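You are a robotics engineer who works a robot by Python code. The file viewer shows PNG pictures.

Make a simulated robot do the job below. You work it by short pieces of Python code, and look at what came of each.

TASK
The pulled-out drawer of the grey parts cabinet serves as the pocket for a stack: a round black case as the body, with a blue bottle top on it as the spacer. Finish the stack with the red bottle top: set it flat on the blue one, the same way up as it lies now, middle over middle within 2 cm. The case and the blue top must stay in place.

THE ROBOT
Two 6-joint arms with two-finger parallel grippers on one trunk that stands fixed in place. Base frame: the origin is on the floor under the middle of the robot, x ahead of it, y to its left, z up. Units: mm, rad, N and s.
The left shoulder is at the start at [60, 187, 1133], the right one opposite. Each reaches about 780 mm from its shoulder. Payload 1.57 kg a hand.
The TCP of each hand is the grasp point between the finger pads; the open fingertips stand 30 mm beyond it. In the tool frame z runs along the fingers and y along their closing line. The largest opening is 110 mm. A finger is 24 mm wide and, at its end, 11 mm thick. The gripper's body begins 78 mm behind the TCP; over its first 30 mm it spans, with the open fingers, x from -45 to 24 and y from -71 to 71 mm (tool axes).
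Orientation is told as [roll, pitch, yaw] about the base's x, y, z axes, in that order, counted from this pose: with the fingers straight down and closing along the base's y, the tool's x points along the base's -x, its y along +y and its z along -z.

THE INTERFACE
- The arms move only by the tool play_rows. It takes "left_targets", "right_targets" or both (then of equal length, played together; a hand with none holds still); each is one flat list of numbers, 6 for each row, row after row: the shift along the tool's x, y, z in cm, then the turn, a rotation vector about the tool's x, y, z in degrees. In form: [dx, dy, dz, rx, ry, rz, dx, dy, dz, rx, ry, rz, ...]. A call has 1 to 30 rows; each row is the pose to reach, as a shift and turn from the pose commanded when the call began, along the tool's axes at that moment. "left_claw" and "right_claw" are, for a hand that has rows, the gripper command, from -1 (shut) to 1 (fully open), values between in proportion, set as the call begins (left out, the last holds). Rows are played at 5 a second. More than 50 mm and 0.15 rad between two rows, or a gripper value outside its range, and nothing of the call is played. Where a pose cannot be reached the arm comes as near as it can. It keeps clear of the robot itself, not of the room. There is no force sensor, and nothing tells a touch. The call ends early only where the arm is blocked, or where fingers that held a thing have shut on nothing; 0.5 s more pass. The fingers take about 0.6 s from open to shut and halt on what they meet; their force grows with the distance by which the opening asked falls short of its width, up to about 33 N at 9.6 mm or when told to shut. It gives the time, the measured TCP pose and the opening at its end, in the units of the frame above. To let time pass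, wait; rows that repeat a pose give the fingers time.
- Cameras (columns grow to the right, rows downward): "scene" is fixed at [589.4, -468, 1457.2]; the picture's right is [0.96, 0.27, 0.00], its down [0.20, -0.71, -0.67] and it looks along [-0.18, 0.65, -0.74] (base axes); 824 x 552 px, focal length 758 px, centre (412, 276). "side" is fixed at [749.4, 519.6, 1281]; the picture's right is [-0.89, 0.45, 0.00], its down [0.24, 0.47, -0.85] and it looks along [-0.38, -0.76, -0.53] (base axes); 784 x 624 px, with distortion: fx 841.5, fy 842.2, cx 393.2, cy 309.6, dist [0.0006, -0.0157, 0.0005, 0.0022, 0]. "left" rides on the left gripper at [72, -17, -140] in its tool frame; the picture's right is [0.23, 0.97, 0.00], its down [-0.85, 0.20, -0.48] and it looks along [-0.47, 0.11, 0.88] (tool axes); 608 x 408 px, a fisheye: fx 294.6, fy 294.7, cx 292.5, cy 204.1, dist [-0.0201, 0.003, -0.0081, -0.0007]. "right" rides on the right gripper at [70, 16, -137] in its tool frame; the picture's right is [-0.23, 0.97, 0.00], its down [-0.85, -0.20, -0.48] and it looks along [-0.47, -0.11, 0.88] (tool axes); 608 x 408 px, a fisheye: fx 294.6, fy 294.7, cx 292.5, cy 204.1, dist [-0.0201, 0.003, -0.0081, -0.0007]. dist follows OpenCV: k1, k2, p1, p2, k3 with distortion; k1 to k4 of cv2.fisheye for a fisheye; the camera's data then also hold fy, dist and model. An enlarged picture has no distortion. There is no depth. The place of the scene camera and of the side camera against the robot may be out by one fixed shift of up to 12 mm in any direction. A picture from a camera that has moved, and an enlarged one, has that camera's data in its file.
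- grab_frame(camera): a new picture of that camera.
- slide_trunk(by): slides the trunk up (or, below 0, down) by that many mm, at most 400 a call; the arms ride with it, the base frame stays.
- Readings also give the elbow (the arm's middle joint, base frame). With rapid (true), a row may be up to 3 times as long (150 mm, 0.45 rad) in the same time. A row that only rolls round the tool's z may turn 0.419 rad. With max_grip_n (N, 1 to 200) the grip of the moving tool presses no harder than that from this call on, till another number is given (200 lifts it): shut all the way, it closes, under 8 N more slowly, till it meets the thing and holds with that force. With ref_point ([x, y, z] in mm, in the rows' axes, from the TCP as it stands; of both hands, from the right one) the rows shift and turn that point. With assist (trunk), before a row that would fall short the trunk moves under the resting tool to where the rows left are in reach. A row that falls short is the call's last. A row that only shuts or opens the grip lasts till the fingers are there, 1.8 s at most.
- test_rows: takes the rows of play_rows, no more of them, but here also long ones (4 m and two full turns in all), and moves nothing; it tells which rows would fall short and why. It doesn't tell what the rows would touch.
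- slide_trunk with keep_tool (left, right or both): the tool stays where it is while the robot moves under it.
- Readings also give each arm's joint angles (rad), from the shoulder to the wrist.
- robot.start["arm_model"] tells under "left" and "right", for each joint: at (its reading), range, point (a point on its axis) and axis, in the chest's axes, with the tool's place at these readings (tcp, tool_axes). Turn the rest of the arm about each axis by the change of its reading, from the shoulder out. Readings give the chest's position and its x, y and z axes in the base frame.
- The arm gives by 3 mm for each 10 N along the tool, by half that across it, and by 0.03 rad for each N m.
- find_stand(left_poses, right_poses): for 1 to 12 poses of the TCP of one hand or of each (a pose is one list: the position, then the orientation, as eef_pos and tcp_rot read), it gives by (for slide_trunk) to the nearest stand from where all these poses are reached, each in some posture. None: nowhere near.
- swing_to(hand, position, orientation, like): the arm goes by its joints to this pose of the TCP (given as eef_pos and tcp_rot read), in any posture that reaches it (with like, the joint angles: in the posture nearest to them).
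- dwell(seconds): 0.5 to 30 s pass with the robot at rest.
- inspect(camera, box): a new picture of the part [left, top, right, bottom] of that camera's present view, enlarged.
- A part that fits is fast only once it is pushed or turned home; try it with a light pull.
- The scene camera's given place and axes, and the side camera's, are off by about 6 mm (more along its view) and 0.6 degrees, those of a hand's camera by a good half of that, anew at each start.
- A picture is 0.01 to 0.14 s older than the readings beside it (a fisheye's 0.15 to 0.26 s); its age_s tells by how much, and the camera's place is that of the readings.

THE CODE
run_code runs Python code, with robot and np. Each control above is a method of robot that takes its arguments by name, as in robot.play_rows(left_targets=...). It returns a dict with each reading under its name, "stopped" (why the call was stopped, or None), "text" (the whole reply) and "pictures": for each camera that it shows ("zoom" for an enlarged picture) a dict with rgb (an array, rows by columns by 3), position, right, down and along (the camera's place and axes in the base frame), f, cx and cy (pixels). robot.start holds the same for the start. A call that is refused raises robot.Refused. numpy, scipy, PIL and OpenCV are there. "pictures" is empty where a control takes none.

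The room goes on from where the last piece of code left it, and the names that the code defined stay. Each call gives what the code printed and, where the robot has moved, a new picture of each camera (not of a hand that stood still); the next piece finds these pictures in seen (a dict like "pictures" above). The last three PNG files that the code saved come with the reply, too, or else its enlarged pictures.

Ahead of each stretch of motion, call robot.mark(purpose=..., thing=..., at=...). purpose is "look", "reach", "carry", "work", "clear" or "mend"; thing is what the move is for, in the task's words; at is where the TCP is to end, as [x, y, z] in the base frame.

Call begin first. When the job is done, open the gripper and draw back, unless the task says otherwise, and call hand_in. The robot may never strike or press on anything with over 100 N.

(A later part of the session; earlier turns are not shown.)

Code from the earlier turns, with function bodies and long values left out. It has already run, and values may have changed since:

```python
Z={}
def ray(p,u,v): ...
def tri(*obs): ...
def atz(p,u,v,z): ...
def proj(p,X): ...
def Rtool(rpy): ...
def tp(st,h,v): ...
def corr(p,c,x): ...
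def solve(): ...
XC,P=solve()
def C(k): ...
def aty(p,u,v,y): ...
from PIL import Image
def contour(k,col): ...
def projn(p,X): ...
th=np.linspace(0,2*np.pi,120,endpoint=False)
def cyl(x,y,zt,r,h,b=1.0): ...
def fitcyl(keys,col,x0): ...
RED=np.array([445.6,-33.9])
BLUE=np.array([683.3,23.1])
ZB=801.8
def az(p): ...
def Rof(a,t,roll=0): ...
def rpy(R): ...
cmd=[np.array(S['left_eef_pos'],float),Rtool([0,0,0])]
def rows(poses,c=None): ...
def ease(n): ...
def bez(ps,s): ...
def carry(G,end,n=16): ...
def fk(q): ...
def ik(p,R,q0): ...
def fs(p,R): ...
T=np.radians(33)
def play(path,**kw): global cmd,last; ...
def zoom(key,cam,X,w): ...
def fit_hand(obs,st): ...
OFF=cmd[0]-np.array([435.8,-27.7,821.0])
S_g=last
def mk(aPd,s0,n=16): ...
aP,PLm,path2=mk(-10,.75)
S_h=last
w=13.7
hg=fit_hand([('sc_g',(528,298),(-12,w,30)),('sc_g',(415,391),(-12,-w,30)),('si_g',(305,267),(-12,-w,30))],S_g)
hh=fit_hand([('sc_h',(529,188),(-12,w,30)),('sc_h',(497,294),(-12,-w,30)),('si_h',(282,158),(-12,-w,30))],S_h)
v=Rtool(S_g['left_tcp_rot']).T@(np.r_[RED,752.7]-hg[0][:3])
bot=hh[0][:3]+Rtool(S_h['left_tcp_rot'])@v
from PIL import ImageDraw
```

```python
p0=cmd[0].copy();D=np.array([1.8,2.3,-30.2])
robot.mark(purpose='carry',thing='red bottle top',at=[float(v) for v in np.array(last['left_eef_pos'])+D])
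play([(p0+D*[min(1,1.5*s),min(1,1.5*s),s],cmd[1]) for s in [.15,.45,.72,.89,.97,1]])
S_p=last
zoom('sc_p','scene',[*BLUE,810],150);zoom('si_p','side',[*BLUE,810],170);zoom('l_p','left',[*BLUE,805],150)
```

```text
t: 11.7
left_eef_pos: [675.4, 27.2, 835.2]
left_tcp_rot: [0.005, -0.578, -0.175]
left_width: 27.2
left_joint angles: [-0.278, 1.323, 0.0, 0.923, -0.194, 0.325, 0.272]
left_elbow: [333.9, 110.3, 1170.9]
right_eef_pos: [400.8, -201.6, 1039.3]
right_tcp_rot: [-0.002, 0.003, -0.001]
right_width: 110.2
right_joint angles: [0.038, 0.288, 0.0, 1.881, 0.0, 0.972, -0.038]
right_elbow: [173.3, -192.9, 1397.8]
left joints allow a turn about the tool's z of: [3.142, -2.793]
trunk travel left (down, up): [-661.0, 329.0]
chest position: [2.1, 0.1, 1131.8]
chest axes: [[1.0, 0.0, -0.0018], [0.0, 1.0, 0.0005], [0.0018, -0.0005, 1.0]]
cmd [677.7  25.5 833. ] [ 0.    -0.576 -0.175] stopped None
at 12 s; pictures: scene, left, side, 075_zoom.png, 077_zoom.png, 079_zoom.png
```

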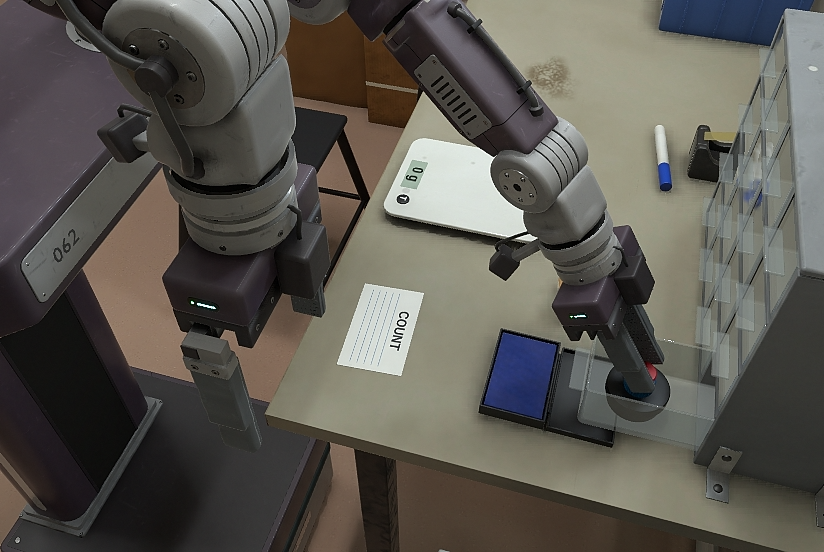

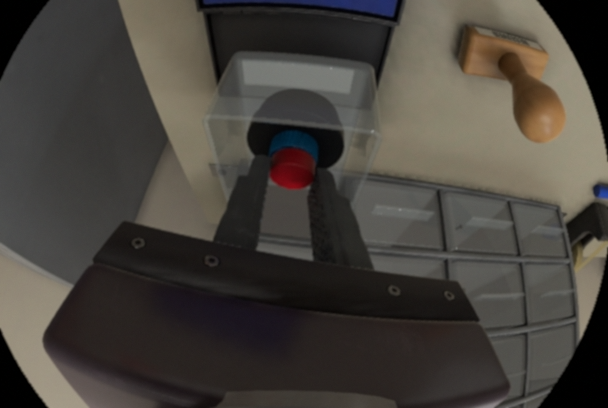

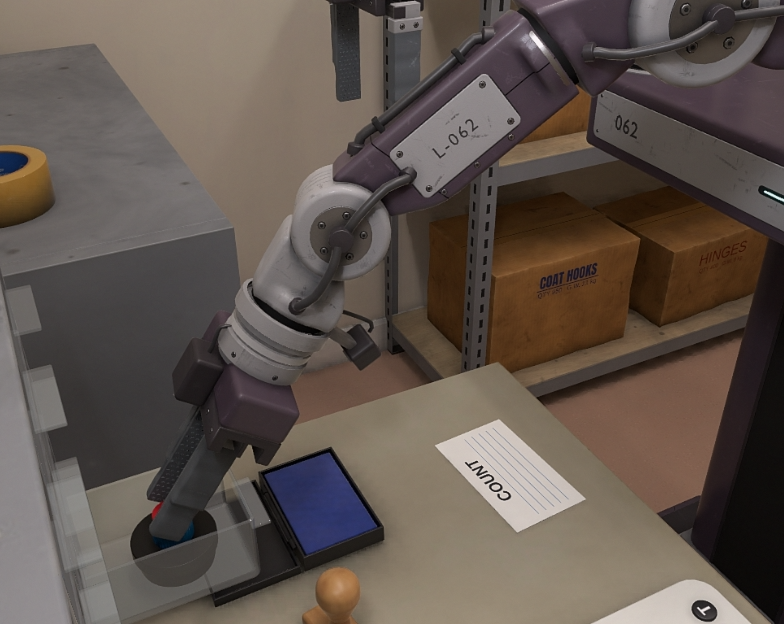

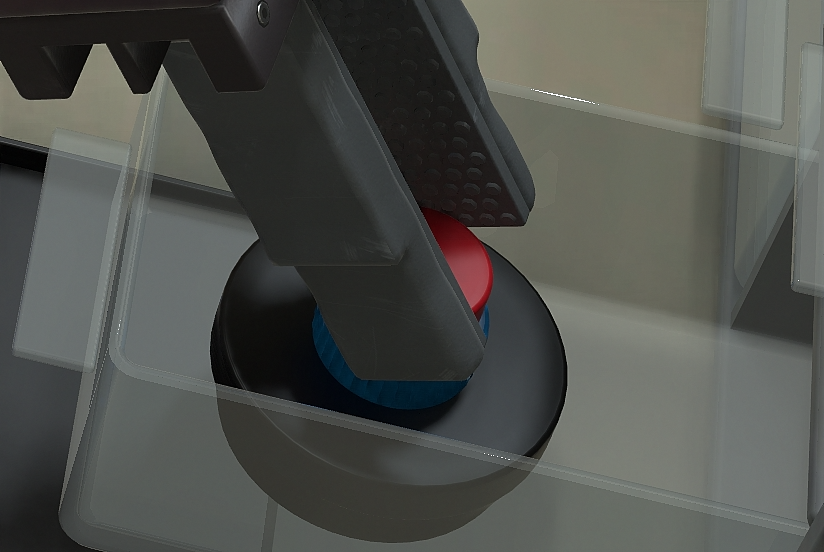

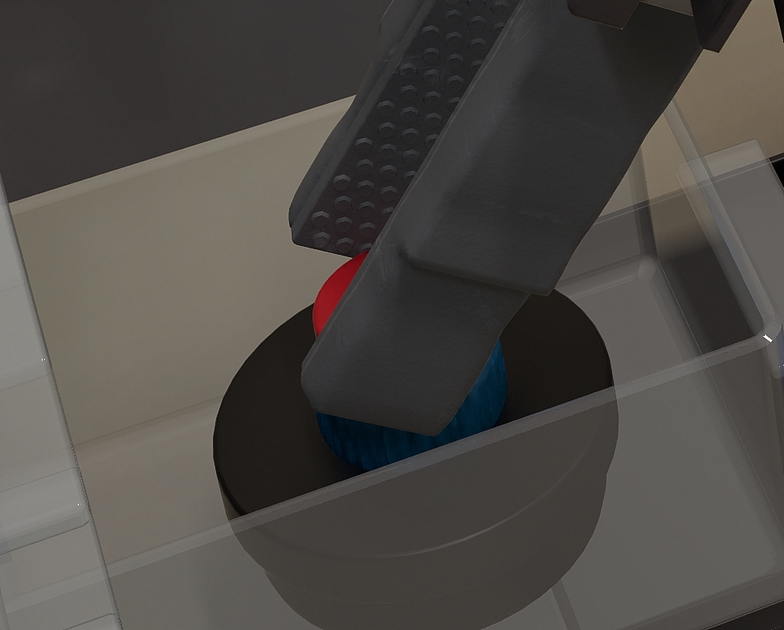

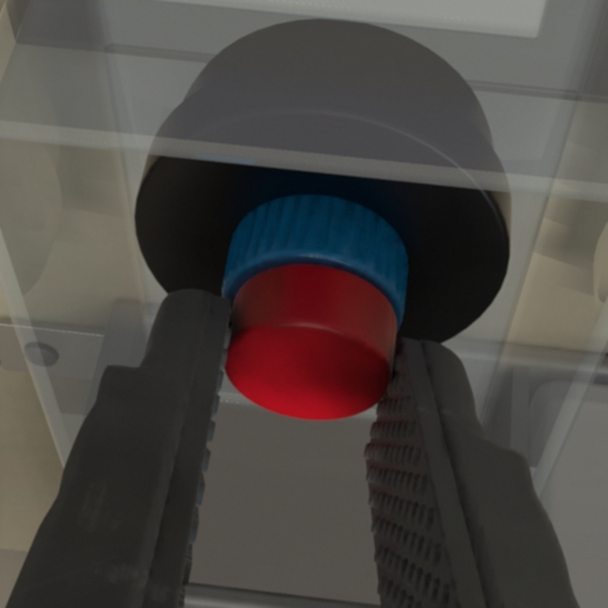

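```python
hp=fit_hand([('sc_p',(524,226),(-12,w,30)),('sc_p',(487,343),(-12,-w,30)),('si_p',(293,243),(-12,-w,30))],S_p)
print(hp,hp[0][:3]+Rtool(S_p['left_tcp_rot'])@v,P['blue'])
# finger outline at the rim with a 41 mm opening
Rp=Rtool(S_p['left_tcp_rot'])
print([ (hp[0][:3]+Rp@np.array([x,y,z])).round(0).tolist() for x,z in [(-12,30),(12,30),(12,10)] for y in (-31.5,31.5)])
```

```text
(array([672. ,  25. , 836.5,  12. ]), np.float64(0.66)) [682.19104268  24.84505824 802.15384094] [683.19668935  23.483041   801.26407073]
[[693.0, -10.0, 818.0], [703.0, 52.0, 818.0], [673.0, -7.0, 805.0], [684.0, 55.0, 805.0], [662.0, -5.0, 821.0], [673.0, 57.0, 822.0]]
at 12 s; pictures: none, as the robot has not moved
```

```python
p0=cmd[0].copy();E=np.array([590.,45,940]);path3=[]
for s in ease(10):
    p=bez([p0,p0+[0,0,75],E],s);ww=np.clip((s-.2)/.8,0,1)
    path3.append((p,Rof(aP*(1-ww)+az(p)*ww,T-np.radians(10)*ww)))
t=robot.test_rows(left_targets=rows(path3))['text'];print(t);assert t.startswith('every')
robot.mark(purpose='clear',thing='red bottle top',at=[float(a) for a in E])
play([(cmd[0],cmd[1])],left_claw=-0.28)
assert last['left_width']>36
play(path3)
zoom('sc_f','scene',[*BLUE,805],150);zoom('si_f','side',[*BLUE,805],170);zoom('l_f','left',[*BLUE,805],120)
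```

```text
every row is in reach
t: 12.7
left_eef_pos: [675.9, 25.7, 834.3]
left_tcp_rot: [0.005, -0.578, -0.175]
left_width: 39.1
left_joint angles: [-0.279, 1.325, 0.0, 0.918, -0.194, 0.328, 0.272]
left_elbow: [333.6, 109.3, 1168.2]
right_eef_pos: [400.8, -201.6, 1039.3]
right_tcp_rot: [-0.002, 0.003, -0.001]
right_width: 110.2
right_joint angles: [0.038, 0.288, 0.0, 1.881, 0.0, 0.972, -0.038]
right_elbow: [173.3, -192.9, 1397.8]
left joints allow a turn about the tool's z of: [3.142, -2.793]
trunk travel left (down, up): [-661.0, 329.0]
chest position: [2.2, 0.1, 1131.8]
chest axes: [[1.0, 0.0, -0.0018], [0.0, 1.0, 0.0005], [0.0018, -0.0005, 1.0]]
cmd [677.7  25.5 833. ] [ 0.    -0.576 -0.175] stopped None
t: 15.2
left_eef_pos: [588.6, 44.8, 941.1]
left_tcp_rot: [-0.002, -0.405, -0.261]
left_width: 39.1
left_joint angles: [-0.264, 0.838, 0.0, 1.421, 0.002, 0.478, -0.002]
left_elbow: [285.4, 125.7, 1300.9]
right_eef_pos: [400.9, -201.5, 1039.2]
right_tcp_rot: [-0.002, 0.003, -0.001]
right_width: 110.2
right_joint angles: [0.038, 0.29, 0.0, 1.88, 0.0, 0.974, -0.038]
right_elbow: [174.0, -193.7, 1394.7]
left joints allow a turn about the tool's z of: [2.967, -2.967]
trunk travel left (down, up): [-661.0, 329.0]
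chest position: [1.9, 0.2, 1131.8]
chest axes: [[1.0, 0.0, -0.0016], [0.0, 1.0, 0.0004], [0.0016, -0.0004, 1.0]]
cmd [590.  45. 940.] [ 0.    -0.401 -0.263] stopped None
at 15 s; pictures: scene, left, side, 085_zoom.png, 087_zoom.png, 089_zoom.png
```

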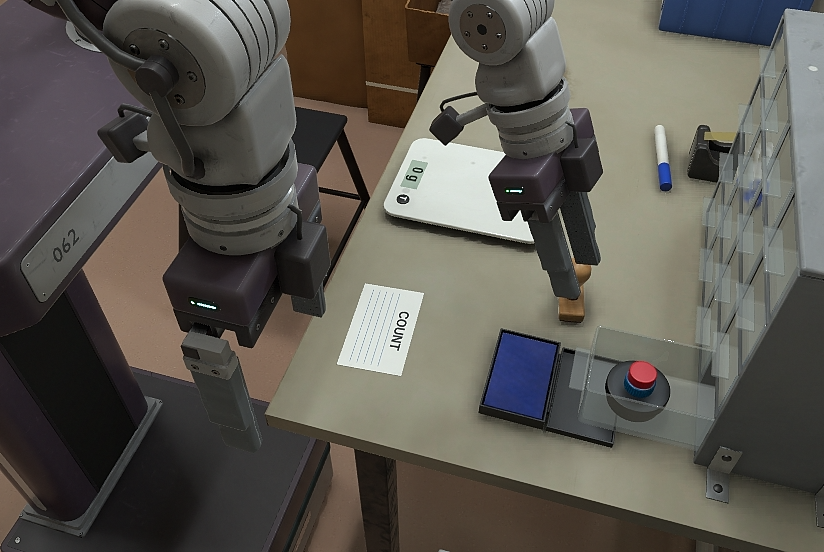

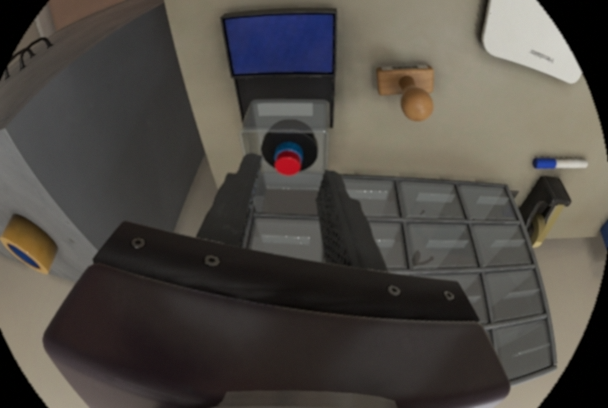

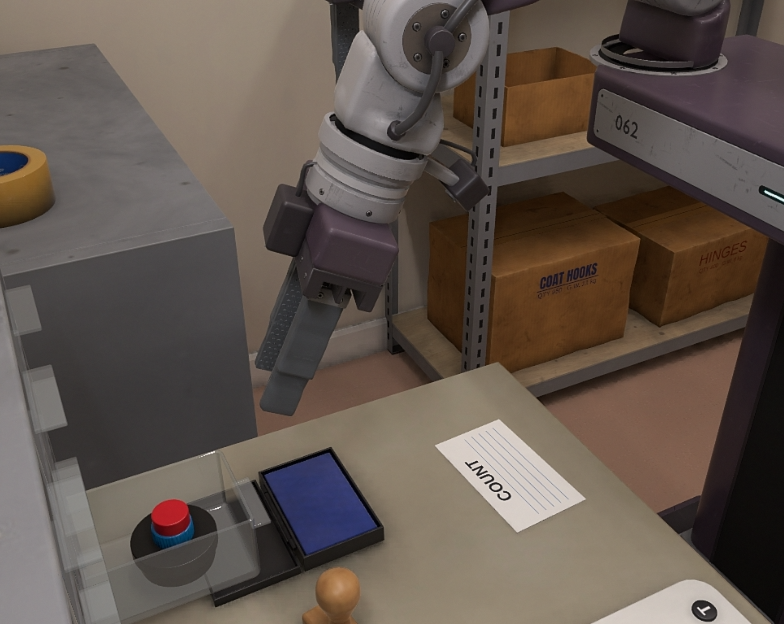

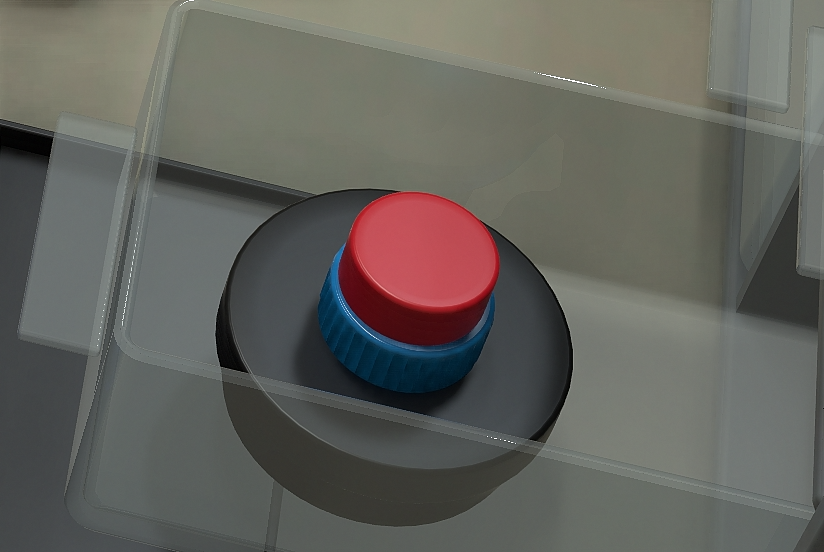

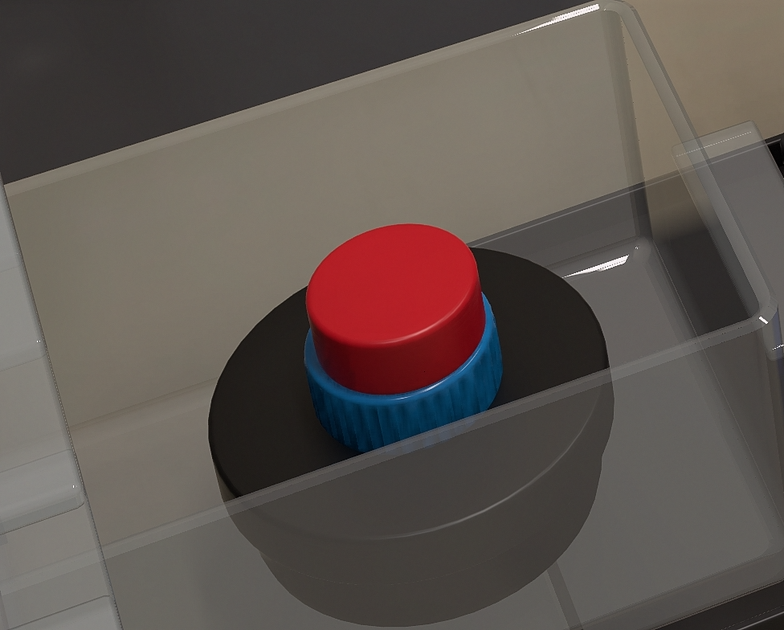

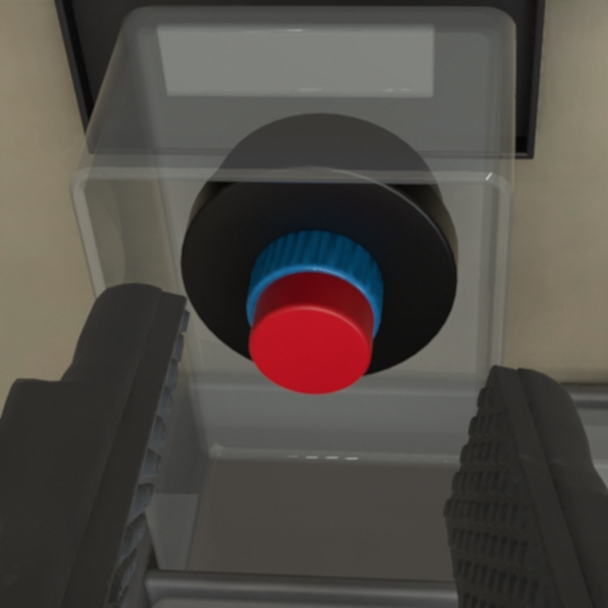

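```python
print('red',tri((C('sc_f'),424,252),(C('si_f'),392,285)),'blue at start',P['blue'].round(1))
print('case',tri((C('sc_f'),398,329),(C('si_f'),408,392)),P['case'].round(1))
print('drawer corner',tri((C('sc_f'),180,1),(C('si_f'),772,319)),P['dfl'].round(1))
```

```text
red (array([683. ,  23.5, 812.9]), [0.0, 0.0]) blue at start [683.2  23.5 801.3]
case (array([683.8,  23.1, 787.9]), [0.0, 0.0]) [683.8  23.2 788. ]
drawer corner (array([631.2,  65.7, 819.6]), [0.1, 0.1]) [631.   65.6 819.3]
at 15 s; pictures: none, as the robot has not moved
```

Request:
hand_in()

```text
Handed in.
```

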